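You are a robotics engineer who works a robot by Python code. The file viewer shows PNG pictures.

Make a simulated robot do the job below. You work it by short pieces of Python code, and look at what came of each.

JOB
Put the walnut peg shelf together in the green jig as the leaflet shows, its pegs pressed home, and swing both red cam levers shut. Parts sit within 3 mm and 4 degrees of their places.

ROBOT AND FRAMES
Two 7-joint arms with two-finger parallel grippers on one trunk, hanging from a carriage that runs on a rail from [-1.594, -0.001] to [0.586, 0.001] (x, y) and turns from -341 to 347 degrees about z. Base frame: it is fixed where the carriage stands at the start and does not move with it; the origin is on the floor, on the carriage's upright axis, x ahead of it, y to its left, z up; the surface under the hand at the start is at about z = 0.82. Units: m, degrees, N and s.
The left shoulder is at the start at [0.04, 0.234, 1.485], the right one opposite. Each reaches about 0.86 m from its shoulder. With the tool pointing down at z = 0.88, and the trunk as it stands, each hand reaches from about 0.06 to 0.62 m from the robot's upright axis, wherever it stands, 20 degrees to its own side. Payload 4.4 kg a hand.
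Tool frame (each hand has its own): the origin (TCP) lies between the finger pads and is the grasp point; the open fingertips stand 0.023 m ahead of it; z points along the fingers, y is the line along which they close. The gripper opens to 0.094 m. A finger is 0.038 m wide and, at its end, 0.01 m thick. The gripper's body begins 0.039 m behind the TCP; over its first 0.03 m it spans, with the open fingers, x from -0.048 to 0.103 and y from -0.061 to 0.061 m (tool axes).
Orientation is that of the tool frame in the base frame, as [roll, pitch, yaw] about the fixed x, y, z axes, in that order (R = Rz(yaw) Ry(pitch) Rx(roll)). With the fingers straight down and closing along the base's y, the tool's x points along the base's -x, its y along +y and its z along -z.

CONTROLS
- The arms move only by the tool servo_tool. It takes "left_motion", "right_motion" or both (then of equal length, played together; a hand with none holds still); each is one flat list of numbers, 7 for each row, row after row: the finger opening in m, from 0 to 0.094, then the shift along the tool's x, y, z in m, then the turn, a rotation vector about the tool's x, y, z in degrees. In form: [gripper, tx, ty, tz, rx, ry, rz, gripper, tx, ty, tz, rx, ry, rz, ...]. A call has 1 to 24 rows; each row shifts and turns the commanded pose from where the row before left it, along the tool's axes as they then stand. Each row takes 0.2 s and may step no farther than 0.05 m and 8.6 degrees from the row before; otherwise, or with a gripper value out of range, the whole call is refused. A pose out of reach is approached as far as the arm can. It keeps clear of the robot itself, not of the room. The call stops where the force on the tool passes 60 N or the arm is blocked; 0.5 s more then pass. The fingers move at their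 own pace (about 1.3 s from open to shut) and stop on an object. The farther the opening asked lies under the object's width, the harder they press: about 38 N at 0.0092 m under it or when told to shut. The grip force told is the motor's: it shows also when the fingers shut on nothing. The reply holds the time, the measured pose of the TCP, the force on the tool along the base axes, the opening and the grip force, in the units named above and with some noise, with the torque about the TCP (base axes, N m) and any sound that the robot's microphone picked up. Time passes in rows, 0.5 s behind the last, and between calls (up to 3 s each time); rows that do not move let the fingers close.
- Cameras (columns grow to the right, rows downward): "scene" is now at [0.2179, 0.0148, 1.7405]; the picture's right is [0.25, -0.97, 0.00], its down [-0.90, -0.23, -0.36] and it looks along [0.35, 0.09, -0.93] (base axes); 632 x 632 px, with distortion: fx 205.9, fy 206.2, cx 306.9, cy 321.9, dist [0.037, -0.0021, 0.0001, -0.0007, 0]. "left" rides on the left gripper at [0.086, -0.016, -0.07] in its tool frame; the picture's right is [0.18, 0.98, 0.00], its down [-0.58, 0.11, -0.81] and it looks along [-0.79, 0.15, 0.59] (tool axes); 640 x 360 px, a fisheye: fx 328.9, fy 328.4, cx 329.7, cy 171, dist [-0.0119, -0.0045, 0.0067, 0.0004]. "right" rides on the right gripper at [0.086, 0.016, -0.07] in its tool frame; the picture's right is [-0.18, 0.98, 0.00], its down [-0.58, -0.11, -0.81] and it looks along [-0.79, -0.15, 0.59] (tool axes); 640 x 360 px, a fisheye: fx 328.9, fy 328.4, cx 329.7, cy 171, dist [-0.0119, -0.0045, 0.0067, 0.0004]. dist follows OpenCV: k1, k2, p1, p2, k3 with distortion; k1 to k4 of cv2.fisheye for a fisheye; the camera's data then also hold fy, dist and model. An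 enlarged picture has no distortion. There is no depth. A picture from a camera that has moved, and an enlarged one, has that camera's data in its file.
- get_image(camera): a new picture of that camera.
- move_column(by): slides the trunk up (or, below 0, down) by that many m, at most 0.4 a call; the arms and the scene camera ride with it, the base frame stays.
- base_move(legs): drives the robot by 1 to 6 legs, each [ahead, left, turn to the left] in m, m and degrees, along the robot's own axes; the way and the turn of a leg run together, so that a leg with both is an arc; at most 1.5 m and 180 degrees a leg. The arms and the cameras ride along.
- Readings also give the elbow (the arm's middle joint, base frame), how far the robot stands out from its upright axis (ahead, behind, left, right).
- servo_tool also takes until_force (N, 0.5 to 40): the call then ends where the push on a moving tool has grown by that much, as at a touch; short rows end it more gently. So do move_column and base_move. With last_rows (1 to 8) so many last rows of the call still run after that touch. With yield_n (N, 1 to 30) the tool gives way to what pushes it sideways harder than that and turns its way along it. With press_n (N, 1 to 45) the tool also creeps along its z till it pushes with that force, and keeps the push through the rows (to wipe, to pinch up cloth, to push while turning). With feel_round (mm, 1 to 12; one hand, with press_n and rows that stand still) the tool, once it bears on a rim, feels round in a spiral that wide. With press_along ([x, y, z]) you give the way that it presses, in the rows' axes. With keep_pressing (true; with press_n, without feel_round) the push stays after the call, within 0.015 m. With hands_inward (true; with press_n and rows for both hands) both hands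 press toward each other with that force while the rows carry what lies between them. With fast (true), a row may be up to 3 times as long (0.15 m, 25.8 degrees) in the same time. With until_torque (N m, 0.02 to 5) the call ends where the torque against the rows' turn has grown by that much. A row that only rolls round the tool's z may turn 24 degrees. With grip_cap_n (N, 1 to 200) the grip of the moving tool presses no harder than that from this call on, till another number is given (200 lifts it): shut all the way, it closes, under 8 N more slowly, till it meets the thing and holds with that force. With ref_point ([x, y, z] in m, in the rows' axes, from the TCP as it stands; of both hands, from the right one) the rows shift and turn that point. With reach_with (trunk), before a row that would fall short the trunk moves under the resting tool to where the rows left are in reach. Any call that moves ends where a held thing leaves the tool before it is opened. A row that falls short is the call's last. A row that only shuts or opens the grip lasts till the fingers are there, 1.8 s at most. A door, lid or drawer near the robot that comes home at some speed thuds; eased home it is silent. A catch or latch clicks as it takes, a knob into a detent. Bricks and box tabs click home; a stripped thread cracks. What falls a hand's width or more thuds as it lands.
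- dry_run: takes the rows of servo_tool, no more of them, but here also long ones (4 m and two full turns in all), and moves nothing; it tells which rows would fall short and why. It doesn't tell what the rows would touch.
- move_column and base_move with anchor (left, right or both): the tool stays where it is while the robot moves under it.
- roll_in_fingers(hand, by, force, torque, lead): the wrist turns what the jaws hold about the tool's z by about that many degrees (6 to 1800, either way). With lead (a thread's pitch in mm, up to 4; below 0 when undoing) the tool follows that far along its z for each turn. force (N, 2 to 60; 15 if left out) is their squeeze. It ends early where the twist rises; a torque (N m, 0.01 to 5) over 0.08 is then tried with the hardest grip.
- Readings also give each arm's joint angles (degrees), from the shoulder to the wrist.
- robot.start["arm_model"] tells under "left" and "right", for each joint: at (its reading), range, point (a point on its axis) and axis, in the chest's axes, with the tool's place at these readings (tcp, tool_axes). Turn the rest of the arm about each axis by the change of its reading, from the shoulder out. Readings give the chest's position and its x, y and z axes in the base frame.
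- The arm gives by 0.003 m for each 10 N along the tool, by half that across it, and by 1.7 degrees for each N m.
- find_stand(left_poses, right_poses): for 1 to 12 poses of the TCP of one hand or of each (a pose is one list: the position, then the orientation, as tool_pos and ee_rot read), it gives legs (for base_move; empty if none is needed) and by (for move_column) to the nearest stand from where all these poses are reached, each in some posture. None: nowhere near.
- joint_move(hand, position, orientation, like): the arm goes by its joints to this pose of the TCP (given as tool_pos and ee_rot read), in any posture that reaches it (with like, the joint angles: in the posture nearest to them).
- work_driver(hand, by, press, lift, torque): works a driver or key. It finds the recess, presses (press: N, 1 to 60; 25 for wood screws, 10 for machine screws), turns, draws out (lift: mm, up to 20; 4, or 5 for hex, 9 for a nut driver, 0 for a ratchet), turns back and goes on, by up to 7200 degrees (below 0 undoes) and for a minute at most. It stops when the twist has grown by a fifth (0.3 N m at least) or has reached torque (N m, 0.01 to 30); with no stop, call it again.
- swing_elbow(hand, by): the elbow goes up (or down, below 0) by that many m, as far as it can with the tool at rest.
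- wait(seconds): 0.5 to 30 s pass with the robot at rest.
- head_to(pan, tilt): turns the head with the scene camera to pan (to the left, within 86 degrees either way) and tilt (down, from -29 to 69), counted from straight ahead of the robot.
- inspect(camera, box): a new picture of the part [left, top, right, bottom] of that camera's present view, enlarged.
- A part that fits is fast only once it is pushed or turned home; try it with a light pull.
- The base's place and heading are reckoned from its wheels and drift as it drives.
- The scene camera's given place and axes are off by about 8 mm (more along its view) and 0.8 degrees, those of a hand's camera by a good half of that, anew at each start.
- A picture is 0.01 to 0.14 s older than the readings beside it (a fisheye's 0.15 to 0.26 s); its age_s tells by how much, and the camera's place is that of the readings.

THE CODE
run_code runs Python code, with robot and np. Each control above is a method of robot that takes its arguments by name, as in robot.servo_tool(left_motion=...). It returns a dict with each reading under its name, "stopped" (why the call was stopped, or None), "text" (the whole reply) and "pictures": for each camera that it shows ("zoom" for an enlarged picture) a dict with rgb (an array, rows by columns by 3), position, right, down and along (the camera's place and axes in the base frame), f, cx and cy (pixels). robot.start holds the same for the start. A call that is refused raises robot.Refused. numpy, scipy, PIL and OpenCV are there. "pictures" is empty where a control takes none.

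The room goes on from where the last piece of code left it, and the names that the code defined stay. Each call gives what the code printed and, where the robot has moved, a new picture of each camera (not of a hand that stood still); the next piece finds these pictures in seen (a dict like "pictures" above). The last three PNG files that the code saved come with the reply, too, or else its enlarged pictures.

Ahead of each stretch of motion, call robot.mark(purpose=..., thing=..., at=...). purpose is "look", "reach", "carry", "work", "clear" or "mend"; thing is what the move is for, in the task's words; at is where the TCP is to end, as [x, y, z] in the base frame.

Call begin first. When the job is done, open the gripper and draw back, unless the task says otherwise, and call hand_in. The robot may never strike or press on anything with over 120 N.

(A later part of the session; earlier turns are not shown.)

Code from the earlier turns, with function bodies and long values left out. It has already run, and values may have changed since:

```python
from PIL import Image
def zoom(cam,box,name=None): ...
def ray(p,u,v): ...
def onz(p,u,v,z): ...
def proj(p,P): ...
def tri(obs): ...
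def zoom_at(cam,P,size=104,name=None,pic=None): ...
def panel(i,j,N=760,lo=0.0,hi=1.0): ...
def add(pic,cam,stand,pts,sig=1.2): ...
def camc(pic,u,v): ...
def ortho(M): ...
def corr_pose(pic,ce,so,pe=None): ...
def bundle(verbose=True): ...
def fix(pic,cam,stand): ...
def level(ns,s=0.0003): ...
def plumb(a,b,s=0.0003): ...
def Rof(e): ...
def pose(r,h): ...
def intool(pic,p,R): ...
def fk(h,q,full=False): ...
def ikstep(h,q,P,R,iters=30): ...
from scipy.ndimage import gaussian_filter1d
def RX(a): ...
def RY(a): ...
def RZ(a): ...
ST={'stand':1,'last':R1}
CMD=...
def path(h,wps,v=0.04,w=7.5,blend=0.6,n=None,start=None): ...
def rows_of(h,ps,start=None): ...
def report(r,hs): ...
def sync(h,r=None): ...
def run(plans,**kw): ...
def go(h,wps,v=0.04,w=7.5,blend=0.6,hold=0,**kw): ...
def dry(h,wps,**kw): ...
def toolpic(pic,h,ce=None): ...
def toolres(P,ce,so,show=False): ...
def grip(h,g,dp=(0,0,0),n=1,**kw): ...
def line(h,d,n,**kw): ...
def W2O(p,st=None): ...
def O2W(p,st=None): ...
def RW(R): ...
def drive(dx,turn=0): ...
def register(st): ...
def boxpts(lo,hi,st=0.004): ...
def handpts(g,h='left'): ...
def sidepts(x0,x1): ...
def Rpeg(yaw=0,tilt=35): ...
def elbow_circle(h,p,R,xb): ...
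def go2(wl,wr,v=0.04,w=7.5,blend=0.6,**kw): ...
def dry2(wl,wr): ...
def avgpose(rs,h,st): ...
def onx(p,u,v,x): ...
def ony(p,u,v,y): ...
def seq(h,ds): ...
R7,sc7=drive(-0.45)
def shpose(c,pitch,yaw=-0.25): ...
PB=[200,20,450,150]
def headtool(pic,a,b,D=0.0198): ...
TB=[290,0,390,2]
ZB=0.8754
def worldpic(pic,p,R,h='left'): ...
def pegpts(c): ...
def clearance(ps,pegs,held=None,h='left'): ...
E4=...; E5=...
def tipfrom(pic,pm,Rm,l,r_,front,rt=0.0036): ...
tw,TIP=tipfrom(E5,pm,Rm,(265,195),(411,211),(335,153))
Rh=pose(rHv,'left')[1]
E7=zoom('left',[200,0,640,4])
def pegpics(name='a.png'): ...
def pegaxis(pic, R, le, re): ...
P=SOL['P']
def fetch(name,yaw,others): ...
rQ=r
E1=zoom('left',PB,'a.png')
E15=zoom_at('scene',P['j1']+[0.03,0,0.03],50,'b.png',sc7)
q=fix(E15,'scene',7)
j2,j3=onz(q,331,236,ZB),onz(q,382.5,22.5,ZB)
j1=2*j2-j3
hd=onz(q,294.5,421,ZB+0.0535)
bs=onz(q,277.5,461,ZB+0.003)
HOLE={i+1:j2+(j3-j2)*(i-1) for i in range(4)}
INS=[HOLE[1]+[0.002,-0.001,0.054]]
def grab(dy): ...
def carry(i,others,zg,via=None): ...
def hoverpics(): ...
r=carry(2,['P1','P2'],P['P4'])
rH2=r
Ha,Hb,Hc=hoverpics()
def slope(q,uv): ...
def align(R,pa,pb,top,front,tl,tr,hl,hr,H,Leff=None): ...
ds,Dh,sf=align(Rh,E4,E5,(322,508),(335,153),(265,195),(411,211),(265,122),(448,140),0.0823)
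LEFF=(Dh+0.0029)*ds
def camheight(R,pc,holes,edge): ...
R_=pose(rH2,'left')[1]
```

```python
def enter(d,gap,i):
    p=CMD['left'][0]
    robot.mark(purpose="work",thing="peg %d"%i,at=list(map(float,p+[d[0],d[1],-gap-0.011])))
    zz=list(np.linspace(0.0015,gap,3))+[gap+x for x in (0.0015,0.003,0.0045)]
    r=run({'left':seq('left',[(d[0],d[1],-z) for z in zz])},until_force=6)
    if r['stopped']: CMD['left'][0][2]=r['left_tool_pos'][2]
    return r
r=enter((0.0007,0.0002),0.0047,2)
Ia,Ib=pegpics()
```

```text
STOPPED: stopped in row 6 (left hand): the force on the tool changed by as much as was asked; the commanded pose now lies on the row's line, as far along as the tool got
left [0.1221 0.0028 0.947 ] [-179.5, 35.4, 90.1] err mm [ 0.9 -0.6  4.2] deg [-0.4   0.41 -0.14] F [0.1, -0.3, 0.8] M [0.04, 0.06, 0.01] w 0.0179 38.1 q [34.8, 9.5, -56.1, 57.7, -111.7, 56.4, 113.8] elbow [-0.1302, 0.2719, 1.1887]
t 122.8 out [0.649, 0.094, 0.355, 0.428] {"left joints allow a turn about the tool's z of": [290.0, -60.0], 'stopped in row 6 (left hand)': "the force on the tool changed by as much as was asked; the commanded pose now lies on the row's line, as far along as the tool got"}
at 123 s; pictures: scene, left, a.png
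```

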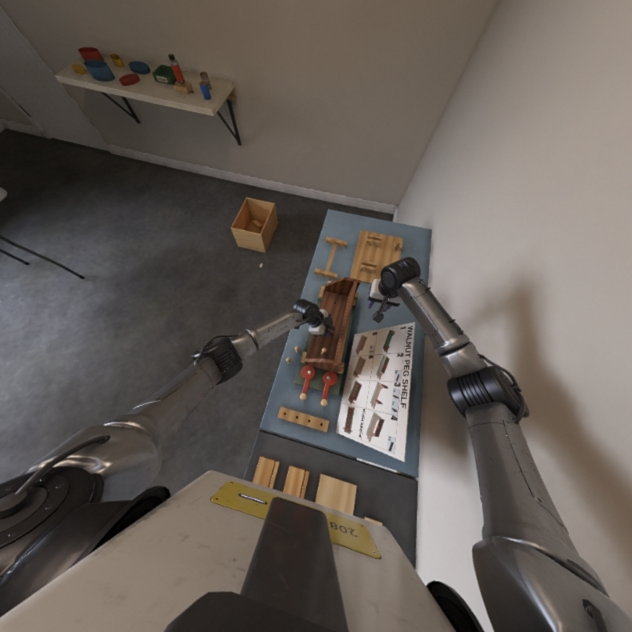

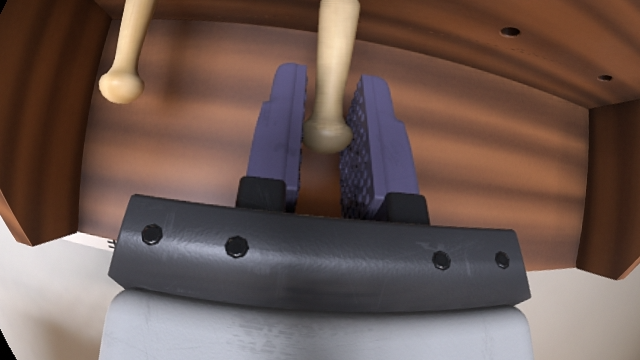

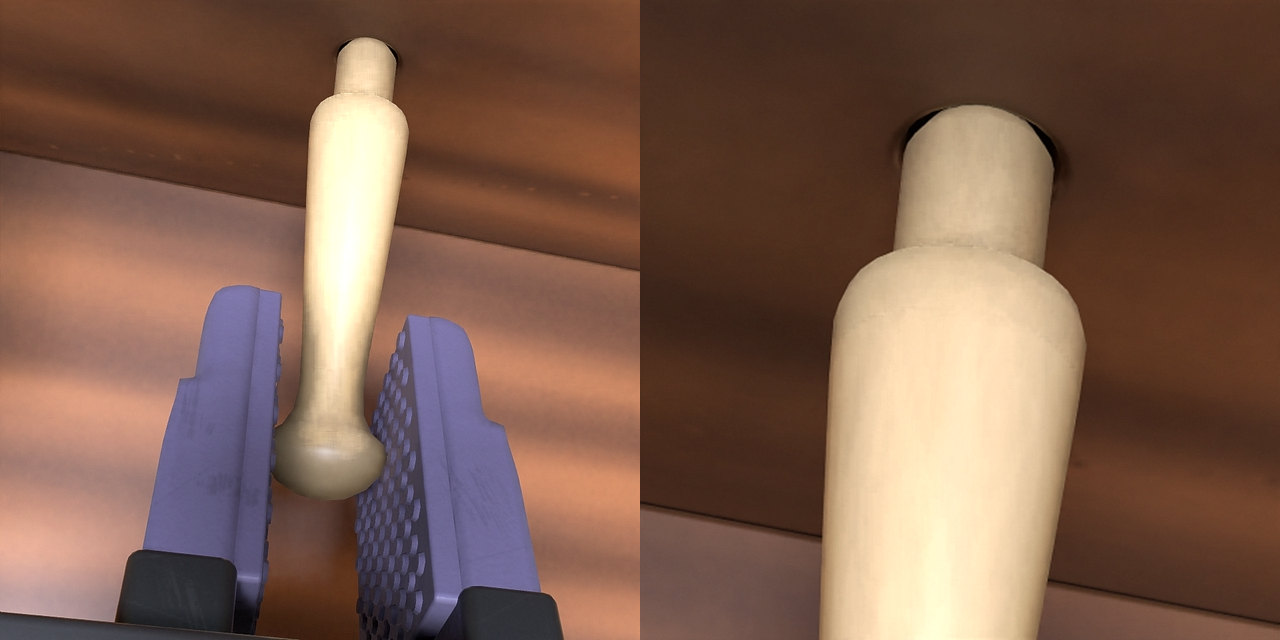

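```python
def reenter(dist,lat=0.0):
    R=CMD['left'][1];c=R@(toolpic(Ib,'left')['position']-TIP);u=c*[1,1,0];u/=np.linalg.norm(u)
    d=u*dist+R[:,1]*lat
    r=run({'left':seq('left',[d*0.4+[0,0,0.0008],d+[0,0,0.0008],d]+[d-[0,0,z] for z in (0.0015,0.003,0.0045)])},until_force=6)
    if r['stopped']: CMD['left'][0][2]=r['left_tool_pos'][2]
    return r
r=reenter(-0.0017,0.0001)
Ia2,Ib2=pegpics()
```

```text
left [0.1218 0.002  0.9454] [-179.7, 35.7, 90.2] err mm [0.3 0.2 2.9] deg [-0.7   0.24  0.07] F [-0.6, 0.7, 3.6] M [0.05, 0.01, 0.01] w 0.0179 38.2 q [34.8, 9.1, -56.1, 56.9, -111.7, 56.0, 113.2] elbow [-0.129, 0.2691, 1.1877]
t 124.3 out [0.649, 0.094, 0.353, 0.428] {"left joints allow a turn about the tool's z of": [280.0, -60.0]}
at 124 s; pictures: scene, a.png
```

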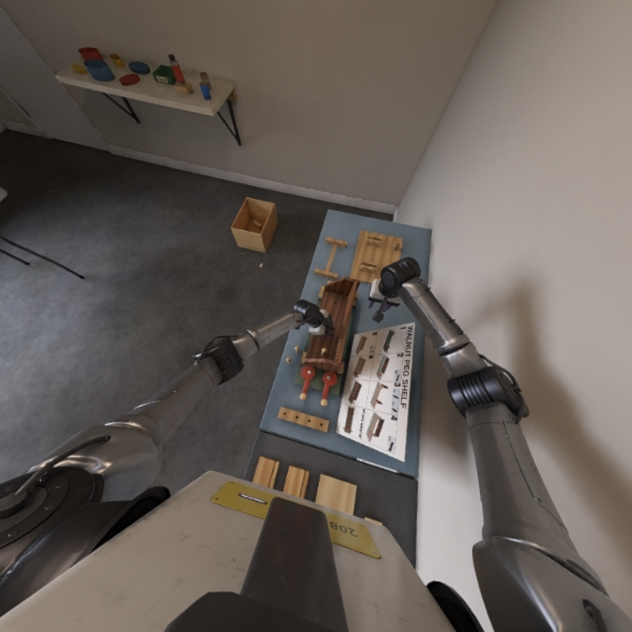

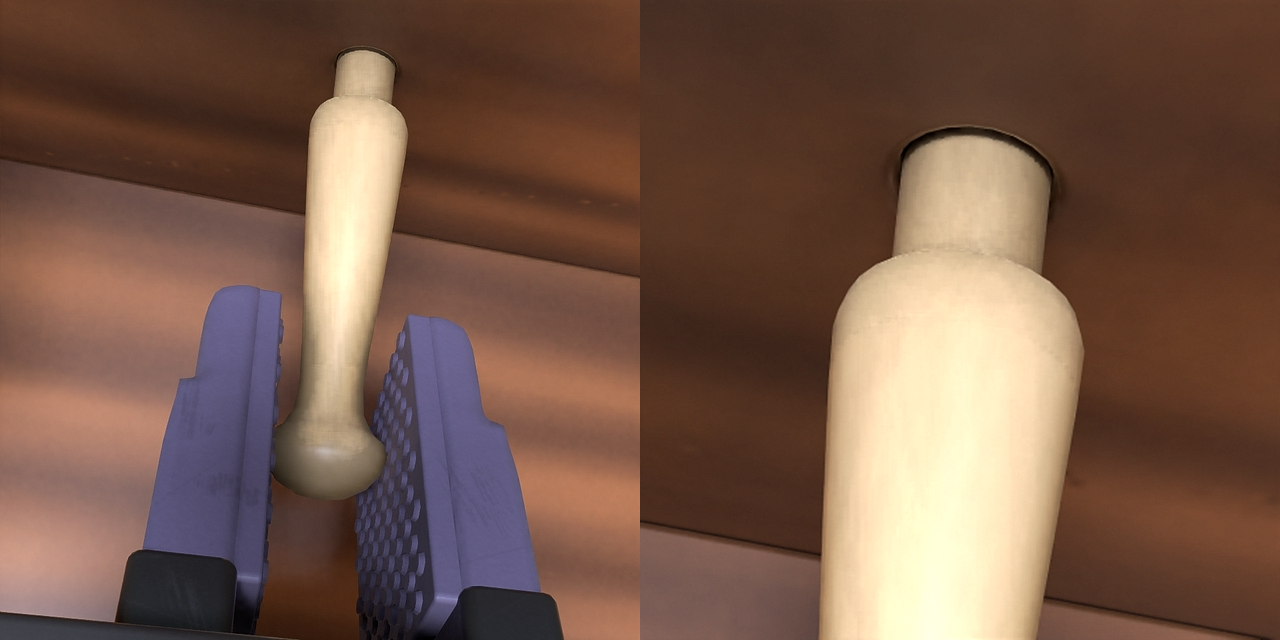

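```python
def press(cx=-0.16,cy=0.06,F=21,n=11):
    pA=CMD['left'][0].copy();dv=np.array([cx,cy,-1.])
    r=run({'left':seq('left',[dv*z for z in np.arange(1,n+1)*0.002])},until_force=F)
    if r['stopped']: CMD['left'][0]=pA+dv*((np.array(r['left_tool_pos'])-pA)@dv)/(dv@dv)
    print('CMD-pA',CMD['left'][0]-pA,'heard',r.get('heard'))
    return r,pA
r,pA=press();rK2=r
Ja,Jb=pegpics()
```

```text
STOPPED: stopped in row 10 (left hand): the force on the tool changed by as much as was asked; the commanded pose now lies on the row's line, as far along as the tool got
left [ 0.1224 -0.0003  0.935 ] [179.8, 35.6, 89.7] err mm [ 4.4 -3.4 14.5] deg [-0.6  -0.16 -0.14] F [2.1, 0.2, 0.0] M [0.0, -0.22, 0.02] w 0.0179 37.8 q [34.6, 8.5, -56.2, 55.1, -111.3, 54.9, 111.6] elbow [-0.1356, 0.2662, 1.1869]
t 126.9 out [0.649, 0.094, 0.349, 0.428] {"left joints allow a turn about the tool's z of": [280.0, -60.0], 'heard': 'snap', 'stopped in row 10 (left hand)': "the force on the tool changed by as much as was asked; the commanded pose now lies on the row's line, as far along as the tool got"}
CMD-pA [-0.0011  0.0004 -0.007 ] heard snap
at 127 s; pictures: scene, left, a.png
```

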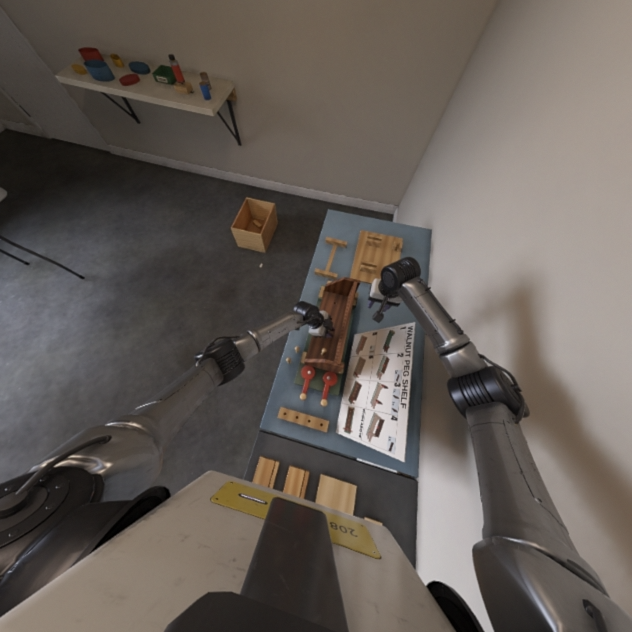

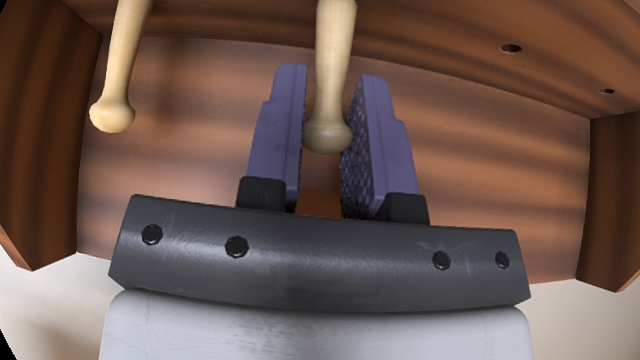

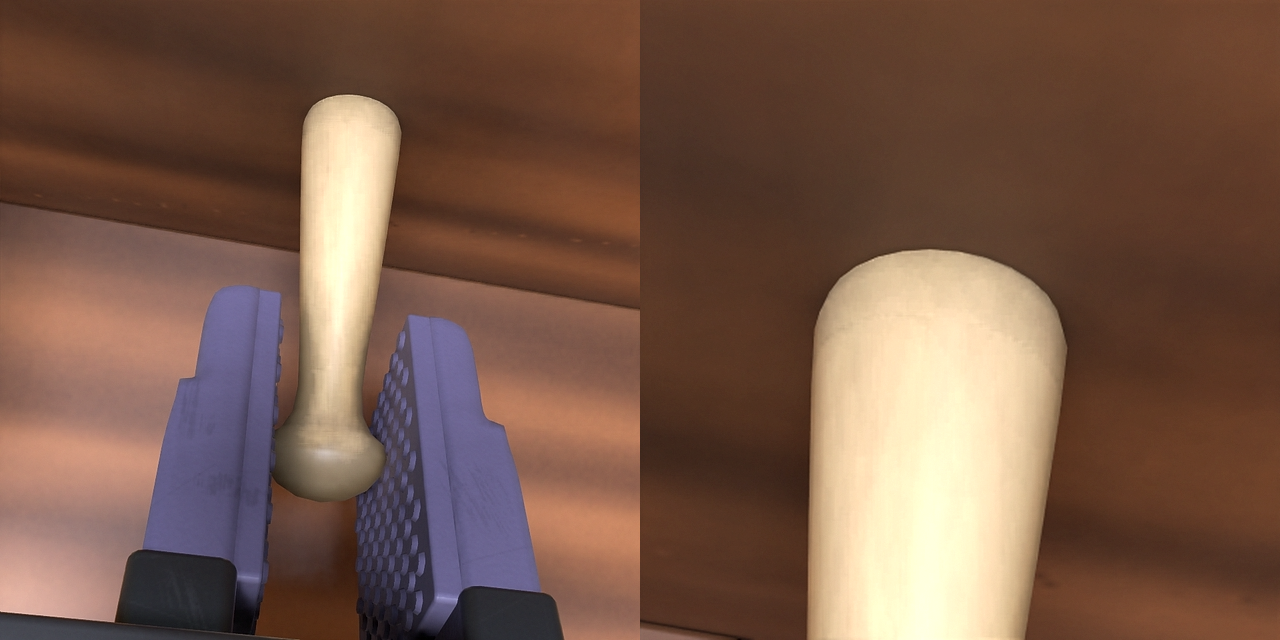

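```python
print('lean',pegaxis(Ja,pose(rK2,'left')[1],[(303,122),(298,384)],[(402,132),(363,390)]))
def pull_release(dx=0.0008,dy=0.0):
    z0=ST['last']['left_tool_pos'][2]
    r=run({'left':seq('left',[(dx,dy,z) for z in (0.002,0.0035,0.0035,0.0035)])})
    rise=r['left_tool_pos'][2]-z0;print('pull',r['left_mean force'],'rise',rise)
    assert r['left_mean force'][2]<-1.5 and rise<0.0025
    p,R,_=CMD['left']
    robot.mark(purpose="clear",thing="peg",at=list(map(float,p-R[:,2]*0.04)))
    return run({'left':[(p-[0,0,0.003],R,0.0)]+[(p-[0,0,0.003],R,0.034)]*3})
r=pull_release()
INS.append(HOLE[2]+[0,0,0.054])
r=fetch('P2',0,['P1']);rQ=r
E1=zoom('left',PB,'a.png')
E15=zoom_at('scene',HOLE[2]+[0.03,0,0.03],80,'b.png',sc7)
```

```text
lean 1.5057926604756993
left [0.1208 0.0002 0.9359] [-179.7, 35.6, 90.0] err mm [-0.4 -2.  -3.1] deg [-0.6   0.25 -0.13] F [0.2, 0.0, -7.7] M [0.05, -0.05, -0.01] w 0.0179 38.4 q [34.6, 8.6, -56.2, 55.3, -111.3, 55.2, 111.9] elbow [-0.1301, 0.2644, 1.1842]
t 127.9 out [0.649, 0.094, 0.349, 0.428] {'left_mean force': [0.97, -0.66, -8.09], 'right_mean force': [-0.2, -0.02, -0.45], "left joints allow a turn about the tool's z of": [280.0, -60.0]}
pull [0.97, -0.66, -8.09] rise 0.0008999999999999009
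left [0.1217 0.001  0.9377] [-179.8, 35.5, 90.0] err mm [ 0.5 -1.2  1.7] deg [-0.5   0.16 -0.07] F [0.1, 0.0, -0.2] M [0.0, -0.02, 0.02] w 0.0339 0.0 q [34.7, 8.4, -56.2, 54.8, -111.1, 55.1, 111.6] elbow [-0.1302, 0.2654, 1.1882]
t 129.1 out [0.649, 0.094, 0.348, 0.428] {'left_mean force': [-0.13, 0.01, -0.09], 'right_mean force': [-0.31, 0.08, -0.04], "left joints allow a turn about the tool's z of": [280.0, -60.0]}
clearance [7, 7, 9, 27, 53, 48, 38, 31, 24, 12, 7, 7, 7]
13 every row is in reach
left [-0.0235  0.1338  0.8922] [-179.7, 35.6, 90.1] err mm [ 1.4 -1.   0. ] deg [-0.6   0.24 -0.03] F [-0.7, 0.0, 0.1] M [0.01, -0.01, 0.01] w 0.0339 0.2 q [15.3, 31.3, -55.0, 81.9, -111.4, 48.9, 111.9] elbow [-0.2538, 0.4084, 1.1695]
t 132.1 out [0.649, 0.094, 0.492, 0.428] {"left joints allow a turn about the tool's z of": [290.0, -90.0]}
at 132 s; pictures: scene, left, a.png, b.png
```

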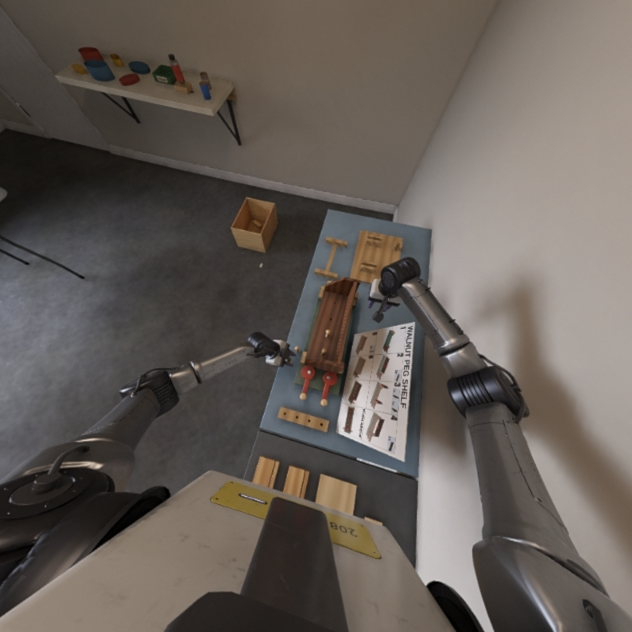

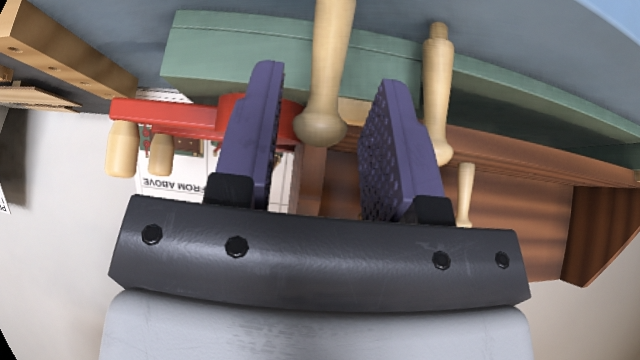

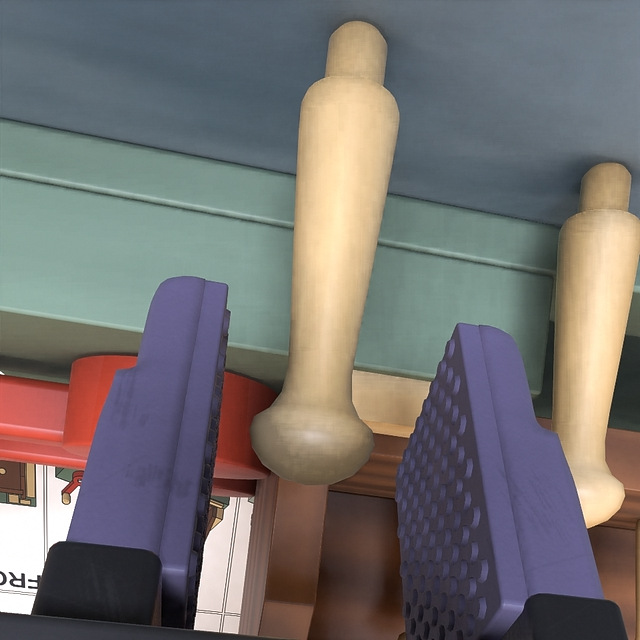

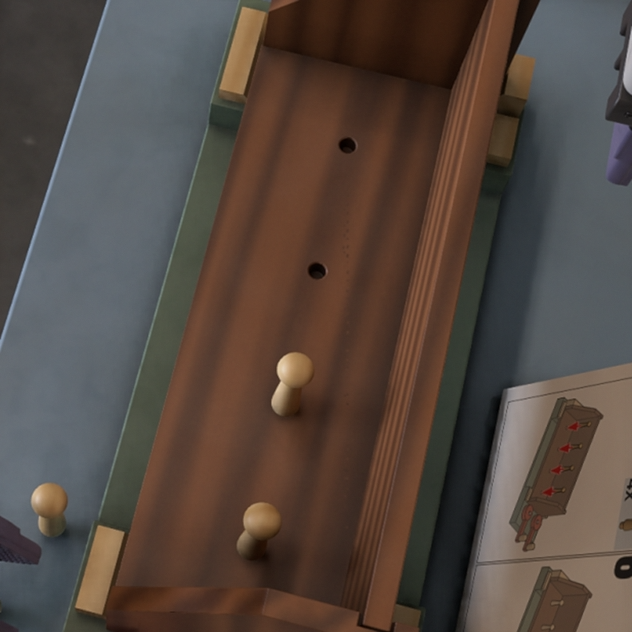

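```python
q=fix(E15,'scene',7)
j3,j4=onz(q,317.5,270.5,ZB),onz(q,348,145,ZB);print(j3,j4)
HOLE={i+1:np.array([(j3[0]+j4[0])/2+(i-2.5)*0.0838,j3[1]+(i-2)*(j4[1]-j3[1])*0.5,ZB]) for i in range(4)}
for i,uv in ((1,(262,521)),(2,(295.5,370))):
    hd=onz(q,*uv,ZB+0.0528);print(i,hd,np.degrees((hd-HOLE[i])[:2]/0.058))
ht=headtool(E1,(250,435),(375,444));print(ht)
p,R,g=CMD['left'];p2=p+R[:,1]*ht[1]-[0,0,0.001]
r=run({'left':[(p2,R,0.03)]+[(p2,R,0.0)]*4});rP3=r
assert 0.016<r['left_width']<0.021
G3=zoom('left',TB,'c.png')
robot.mark(purpose="carry",thing="peg 3",at=[0.205,0.001,0.947])
r=go('left',[(p2+[0,0,0.095],R,0,0.028)])
R8,sc8=drive(0.16)
V8={}
V8['far']=zoom_at('scene',(0.27,-0.01,0.90),84,'a.png',sc8)
V8['near']=zoom_at('scene',(-0.05,0.0,0.88),100,'b.png',sc8)
```

```text
[ 0.2022 -0.0025  0.8754] [ 0.286  -0.0026  0.8754]
1 [ 0.0366 -0.0035  0.9282] [ 1.9457 -1.1089]
2 [ 0.1205 -0.0021  0.9282] [2.0963 0.3623]
[ 0.0014 -0.0019  0.01  ]
left [-0.0254  0.1326  0.8905] [-179.8, 35.6, 90.1] err mm [ 1.4 -2.2 -0.7] deg [-0.6   0.16  0.03] F [-0.2, -0.2, 0.8] M [-0.02, 0.02, 0.02] w 0.0184 38.3 q [15.1, 31.3, -55.0, 82.0, -111.6, 48.7, 112.0] elbow [-0.2546, 0.4069, 1.1668]
t 133.5 out [0.649, 0.094, 0.492, 0.428] {'left_mean force': [-0.03, -0.35, -0.1], 'right_mean force': [0.3, -0.52, -0.18], "left joints allow a turn about the tool's z of": [290.0, -90.0]}
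left [-0.0261  0.1356  0.9864] [-179.7, 35.5, 90.0] err mm [0.7 0.8 0.2] deg [-0.5   0.25 -0.13] F [-0.4, -0.1, 0.1] M [-0.04, -0.01, 0.02] w 0.0184 38.0 q [16.1, 38.4, -52.6, 100.8, -115.3, 56.9, 126.2] elbow [-0.2546, 0.4498, 1.1927]
t 134.9 out [0.649, 0.094, 0.531, 0.428] {"left joints allow a turn about the tool's z of": [360.0, -80.0]}
left [0.1332 0.1344 0.9851] [-179.7, 35.6, 90.0] err mm [ 1.8  0.1 -1.1] deg [-0.6   0.25 -0.12] F [0.5, 0.1, 0.6] M [0.02, 0.0, 0.01] w 0.0184 38.2 q [16.2, 38.4, -52.6, 100.8, -115.2, 56.9, 126.2] elbow [-0.0971, 0.4492, 1.1945]
right [ 0.3589 -0.14    1.1208] [-179.7, -0.1, 180.0] err mm [0.7 0.5 0.8] deg [-0.3   0.3  -0.22] F [-0.2, 0.6, 0.6] M [0.02, -0.02, 0.03] w 0.0399 0.0 q [52.3, 20.9, -57.9, 74.0, 52.0, -94.2, 42.1] elbow [0.0997, -0.3393, 1.2798]
t 136.7 out [0.649, 0.094, 0.531, 0.428] {}
[-0.24, 0.0001, 0.4] stand 8 turned -0.0055386761472139
at 137 s; pictures: scene, right, left, c.png, a.png, b.png
```

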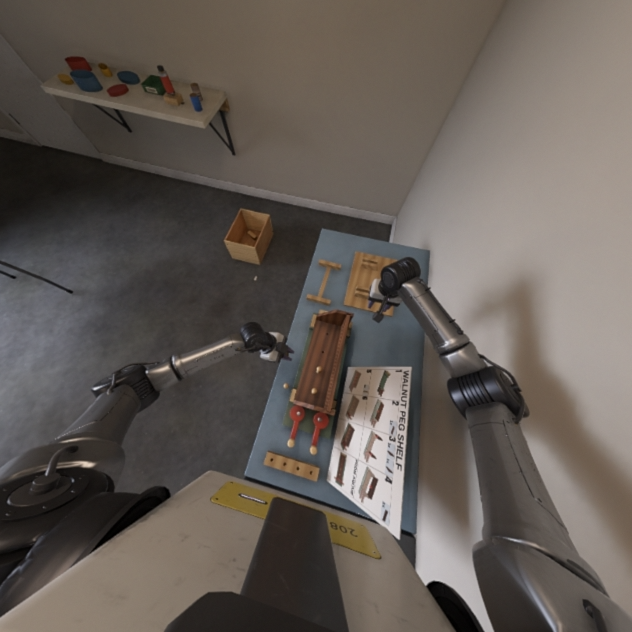

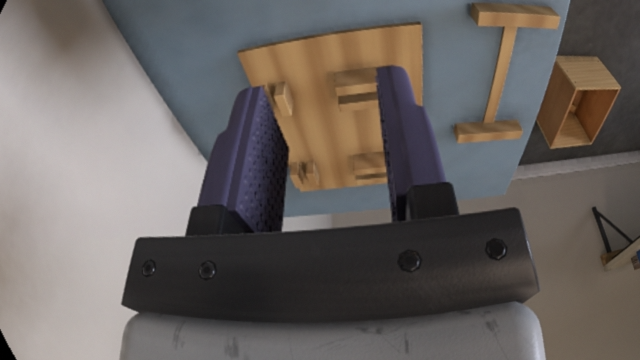

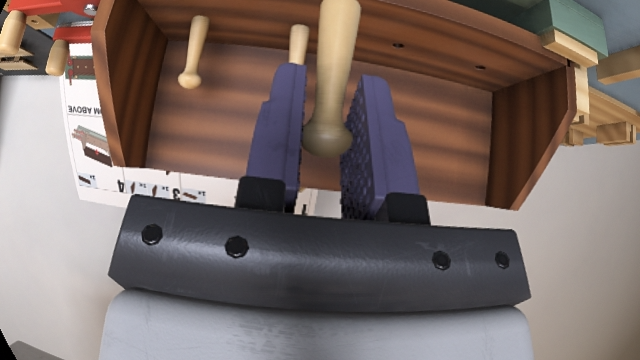

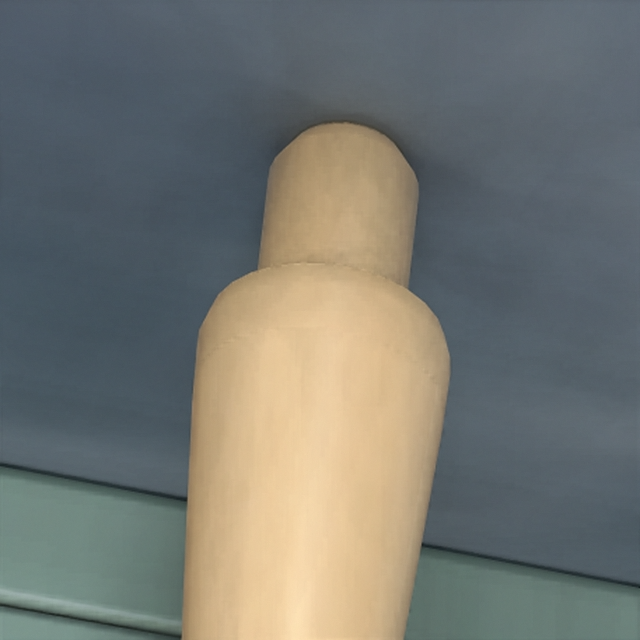

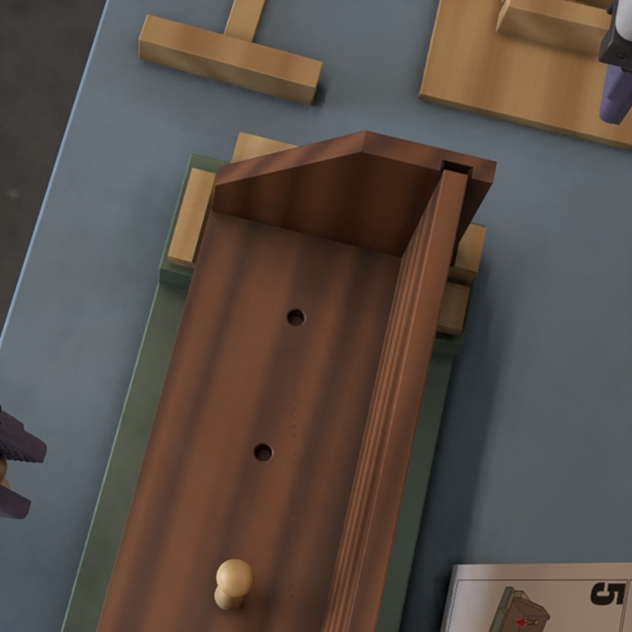

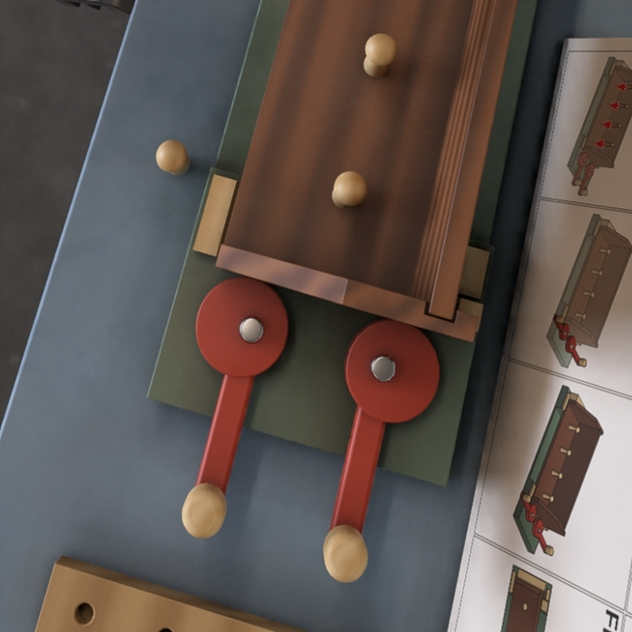

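```python
add(V8['far'],'scene',8,dict(F1=(239,133),G1=(191,153),T1=(419,94),A1=(192,168),A2=(167,257),B1=(487,227)))
add(V8['near'],'scene',8,dict(K1=(251,330),K2=(383,368.5),P1=(171,156),Q3=(147,397),Q1=(213,168)))
register(8)
qf,qn=fix(V8['far'],'scene',8),fix(V8['near'],'scene',8)
j3,j4=onz(qf,264,452.5,ZB),onz(qf,296.5,317.5,ZB);print(j3,j4)
q7=fix(E15,'scene',7)
print('peg1',tri([(q7,262,521),(qn,350,189)]),onz(qn,350,189,ZB+.0528),'peg2',tri([(q7,295.5,370),(qn,380.5,49),(qf,235,577.5)]),onz(qf,235,577.5,ZB+.0528))
print('far side',onz(qf,367,130,1.005),onz(qf,362,151,1.005),onz(qf,496,163,1.005),onz(qf,212,209,ZB),'shelf ends',onz(qf,456,170,1.005),onz(qn,442,315,1.005),'near side',onz(qn,348,279,1.005),onz(qn,343,305,1.005),onz(qn,215,265,0.9155))
Kf=zoom('left',[535,30,605,110],'a.png');Kn=zoom('left',[80,0,160,50],'b.png')
```

```text
stand 8 [-0.35 -0.17 -0.06] rms 0.42 {}
[ 0.2023 -0.0032  0.8754] [ 0.286  -0.0032  0.8754]
peg1 (array([ 0.0363, -0.0036,  0.9292]), [0.1, 0.1]) [ 0.0364 -0.0038  0.9282] peg2 (array([ 0.1211, -0.0021,  0.9268]), [0.0, 0.1, 0.1]) [ 0.1208 -0.0022  0.9282]
far side [ 0.3516 -0.0126  1.005 ] [ 0.339  -0.0126  1.005 ] [ 0.3506 -0.0816  1.005 ] [0.34   0.0614 0.8754] shelf ends [ 0.3412 -0.0622  1.005 ] [-0.0168 -0.0629  1.005 ] near side [-0.0125 -0.0114  1.005 ] [-0.0253 -0.0119  1.005 ] [-0.0246  0.0625  0.9155]
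at 137 s; pictures: a.png, b.png
```

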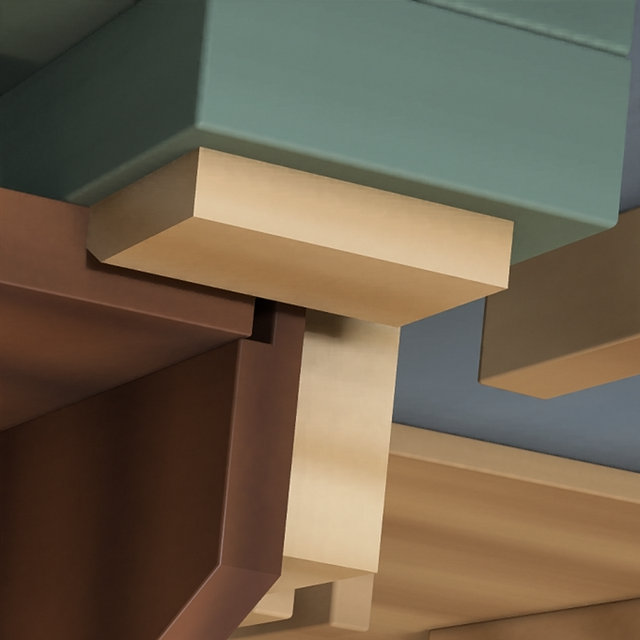

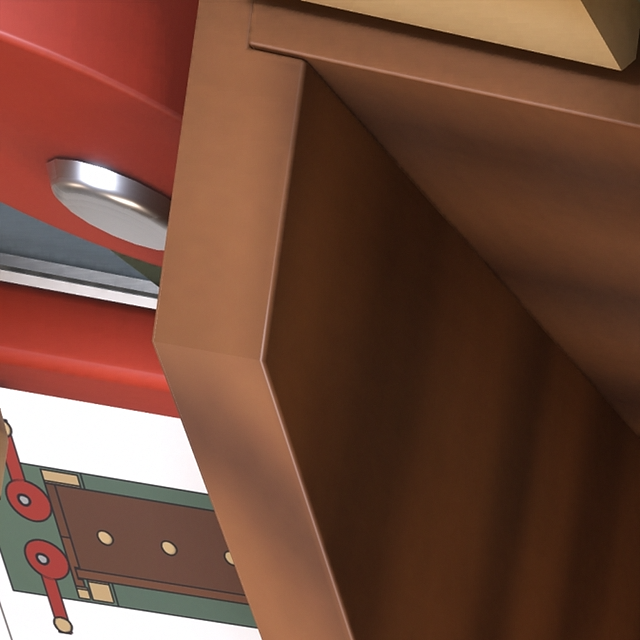

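```python
HOLE={i+1:np.array([(j3[0]+j4[0])/2+(i-2.5)*0.0838,-0.003,ZB]) for i in range(4)}
INS=[np.array([0.0364,-0.0037,0.929]),np.array([0.121,-0.002,0.929])]
p,R,_=CMD['left'];p=p.copy()
t=W2O(HOLE[3])+[-0.0008,0.0042,0];t[2]=p2[2]+0.056
wl=[(t+[0,0.05,0.036],R,0,0.035),(t+[0,0.004,0.02],R,0,0.03),(t+[0,0,0.004],R,0,0.015)]
ps=path('left',wl)
assert clearance(ps,INS+[P['P1']],TIP)>6
r=run({'left':ps});rH3=r
Ha,Hb,Hc=hoverpics()
```

```text
clearance [97, 78, 64, 60, 54, 37, 28, 27]
left [0.2025 0.0003 0.9512] [-179.7, 35.6, 89.9] err mm [ 0.7 -1.3  0. ] deg [-0.6   0.25 -0.22] F [-0.6, 0.0, -0.1] M [0.03, -0.03, 0.0] w 0.0184 38.0 q [25.6, 16.3, -56.8, 77.7, -121.0, 57.0, 125.9] elbow [-0.0252, 0.3154, 1.1599]
t 138.7 out [0.649, 0.094, 0.397, 0.428] {"left joints allow a turn about the tool's z of": [310.0, -70.0]}
at 139 s; pictures: scene, left, a.png, b.png
```

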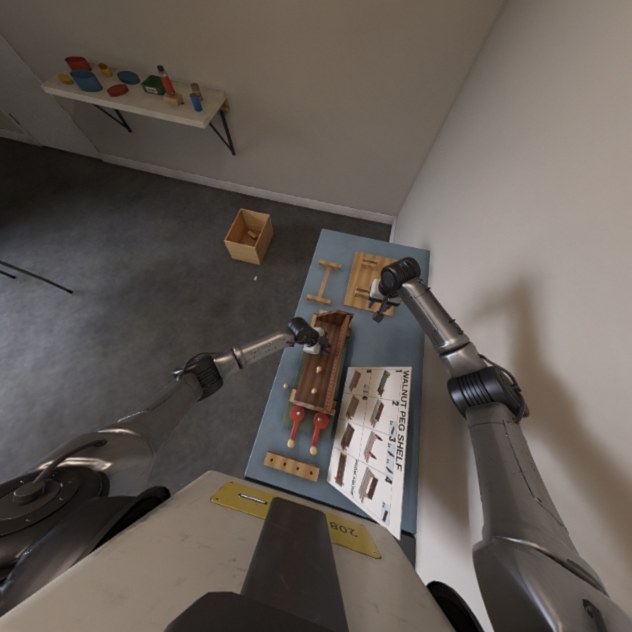

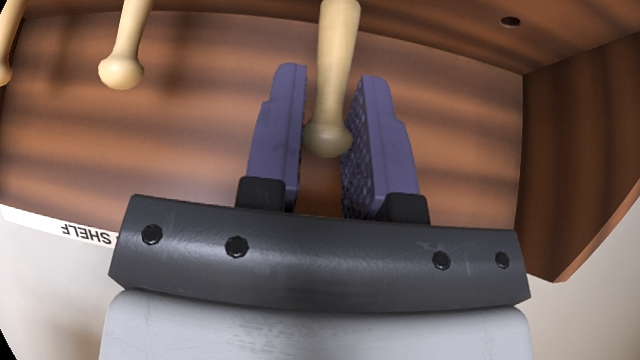

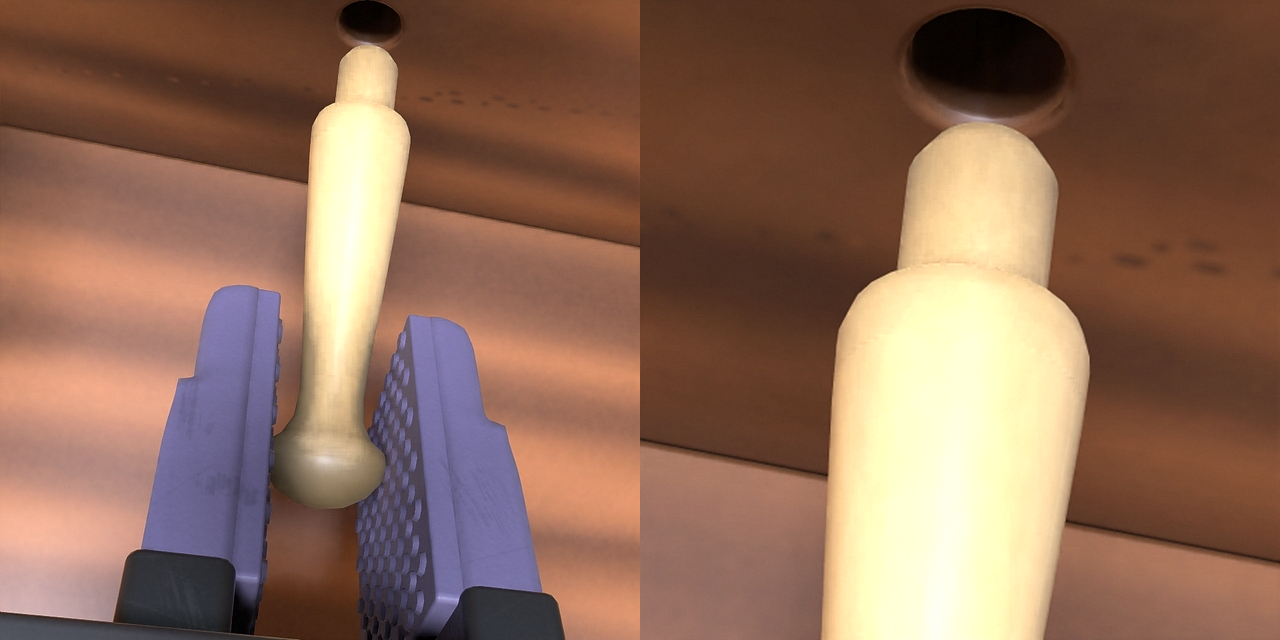

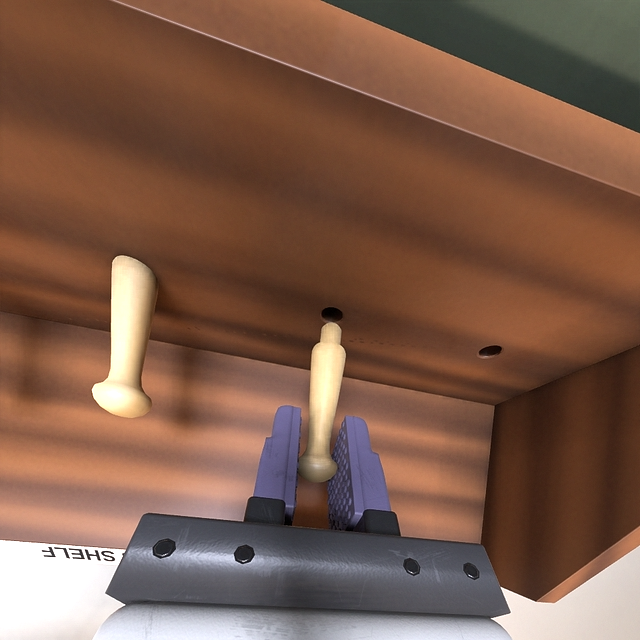

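```python
from scipy.ndimage import map_coordinates
def brightline(pic,a,b,w=5):
    g=pic['rgb'][...,2].astype(float);a=np.array(a,float);b=np.array(b,float);d=(b-a)/np.linalg.norm(b-a);n=np.array([-d[1],d[0]])
    ts=np.linspace(0.06,0.94,60);o=np.arange(-w,w+.01,.25);off=[]
    for t in ts:
        c=a+(b-a)*t;pr=np.mean([map_coordinates(g,[(c+d*k)[1]+n[1]*o,(c+d*k)[0]+n[0]*o],order=1) for k in range(-3,4)],0)
        off.append(o[np.argmax(gaussian_filter1d(pr,2))])
    k=np.polyfit(ts,off,1);m=np.abs(np.polyval(k,ts)-off)<1;k=np.polyfit(ts[m],np.array(off)[m],1)
    return [tuple(a+n*k[1]),tuple(b+n*(k[0]+k[1]))]
def Hedge(R,pc,edge,pb,hl,hr):
    q=worldpic(pc,np.zeros(3),R);qb=worldpic(pb,np.zeros(3),R);z=q['position'][2]-0.083
    h=(onz(qb,*hl,z)+onz(qb,*hr,z))/2;e=[onz(q,*uv,z) for uv in brightline(pc,*edge)];d=(e[1]-e[0])/np.linalg.norm(e[1]-e[0])
    print('edge yaw',np.degrees(np.arctan2(d[1],d[0])))
    return 0.083*0.065/np.linalg.norm(np.cross(h-e[0],d))
print('peg1',Hedge(Rh,E7,[(0,137),(259,0)],E5,(265,122),(448,140)))
R_=pose(rH3,'left')[1]
H=Hedge(R_,Hc,[(111,0),(639,197)],Hb,(254,60),(440,80));print(H,brightline(Hc,(111,0),(639,197)))
camheight(R_,Hc,[(332,314.5),(490,352.5)],[(111,0),(639,197)])
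print('H by reading',rH3['left_tool_pos'][2]+(R_@toolpic(Hc,'left')['position'])[2]-ZB)
print(align(R_,Ha,Hb,(328,509),(340,123),(268,170),(419,186),(254,60),(440,80),H,LEFF))
```

```text
edge yaw 0.1099484565728595
peg1 0.08215237171390184
edge yaw 0.08315499549438864
0.08577117169861732 [(np.float64(111.41381415061066), np.float64(-1.1091059468143742)), (np.float64(639.8242366043604), np.float64(194.790878542628))]
H by spacing [0.0851] by edge [0.0868 0.0854]
H by reading 0.08486603205497134
D tip 0.1156 D hole 0.1164 gap 0.0068 hole dia 0.0118
(array([-0.0005, -0.0008, -0.    ]), np.float64(0.006803763096148441))
at 139 s; pictures: none, as the robot has not moved
```

```python
r=robot.wait(seconds=0.5);report(r,['left']);rH3=r
Ha,Hb,Hc=hoverpics()
```

```text
left [0.2026 0.0005 0.9514] [-179.7, 35.6, 90.0] err mm [ 0.8 -1.1  0.2] deg [-0.6   0.25 -0.12] F [0.3, 0.7, -0.1] M [-0.03, -0.04, -0.01] w 0.0184 38.0 q [25.5, 16.3, -56.8, 77.8, -121.0, 57.0, 125.9] elbow [-0.0252, 0.3154, 1.1599]
t 139.2 out [0.649, 0.094, 0.397, 0.428] {'left_mean force': [-0.02, 0.27, 0.1], 'right_mean force': [0.01, 0.13, -0.13]}
at 139 s; pictures: scene, a.png, b.png
```

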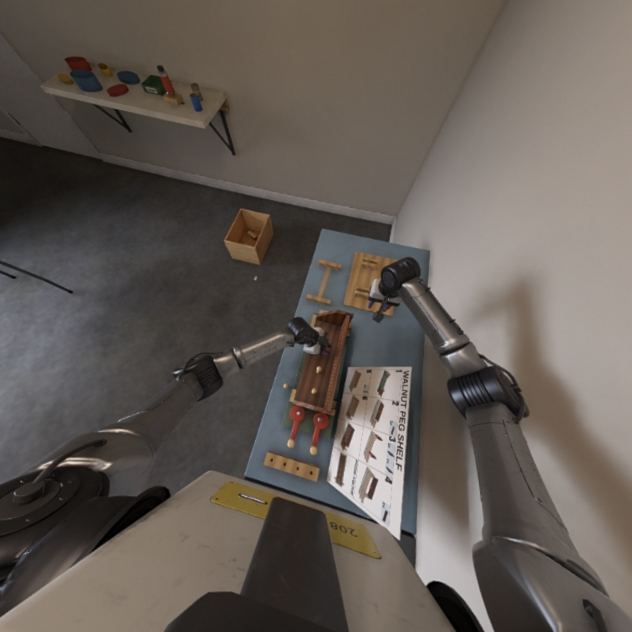

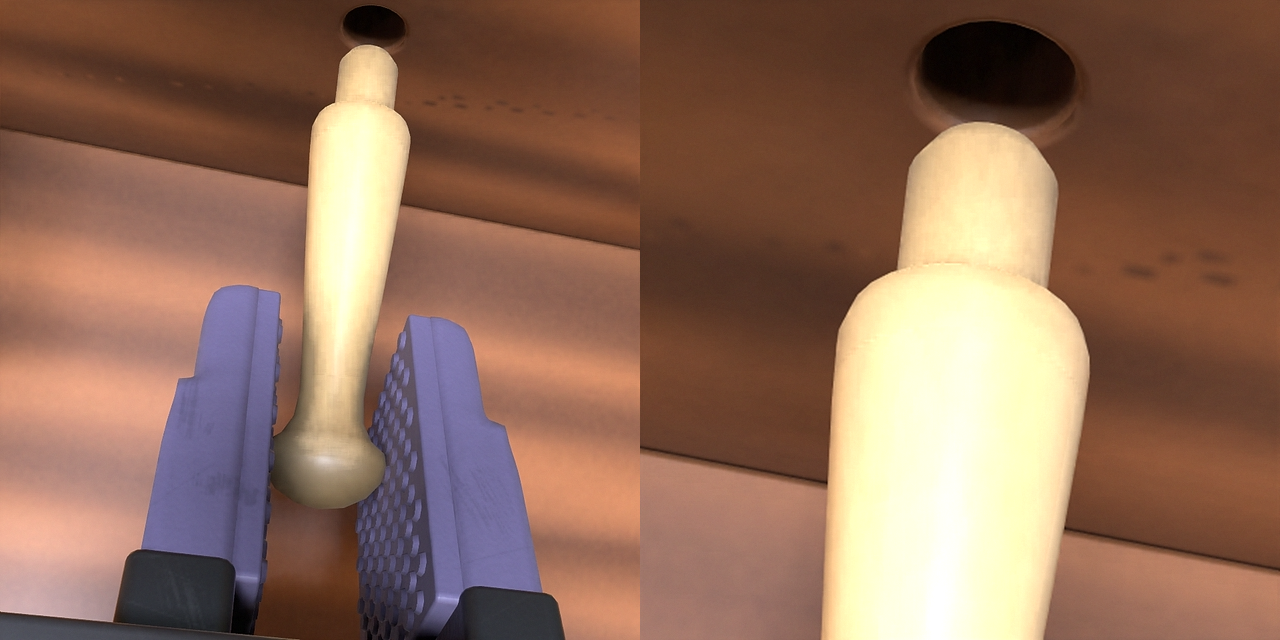

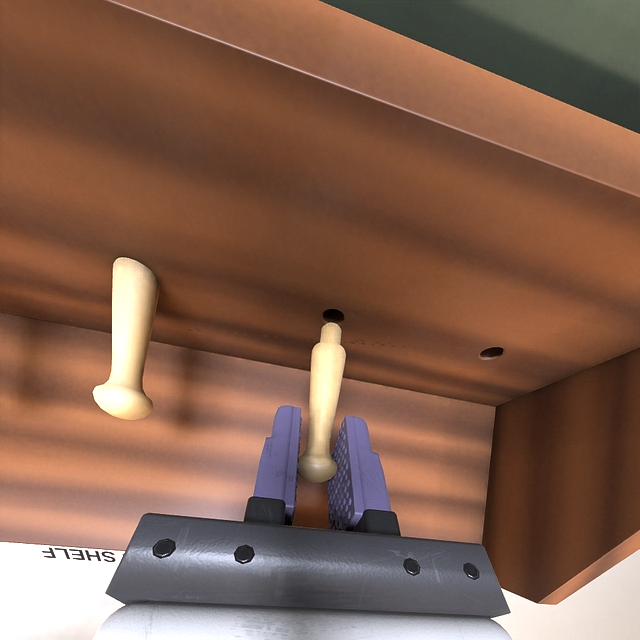

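```python
H=Hedge(R_,Hc,[(107,0),(639,197)],Hb,(265,72),(451,92));print(H)
camheight(R_,Hc,[(333.5,316.7),(491.5,354.3)],[(107,0),(639,197)])
d,gap=align(R_,Ha,Hb,(328,509),(340,122),(268,170),(419,186),(265,72),(451,92),H,LEFF);print(d,gap)
assert np.linalg.norm(d)<0.003
z0=r['left_tool_pos'][2]
r=enter(d,0.0055,3)
print('down',z0-r['left_tool_pos'][2])
Ia,Ib=pegpics()
```

```text
edge yaw 0.09249124994196488
0.08493963077533748
H by spacing [0.0842] by edge [0.0853 0.0841]
D tip 0.1155 D hole 0.1162 gap 0.006 hole dia 0.0118
[ 0.0003 -0.0006 -0.    ] 0.005980555376891572
left [0.2033 0.0012 0.9434] [-179.6, 35.6, 90.1] err mm [1.3 0.2 2.2] deg [-0.6   0.33 -0.08] F [-1.6, 0.9, 4.2] M [0.03, 0.05, 0.01] w 0.0184 38.2 q [25.5, 15.6, -56.8, 75.7, -120.5, 56.2, 124.4] elbow [-0.0245, 0.3119, 1.1589]
t 140.8 out [0.649, 0.094, 0.393, 0.427] {"left joints allow a turn about the tool's z of": [310.0, -70.0]}
down 0.008000000000000007
at 141 s; pictures: scene, left, a.png
```

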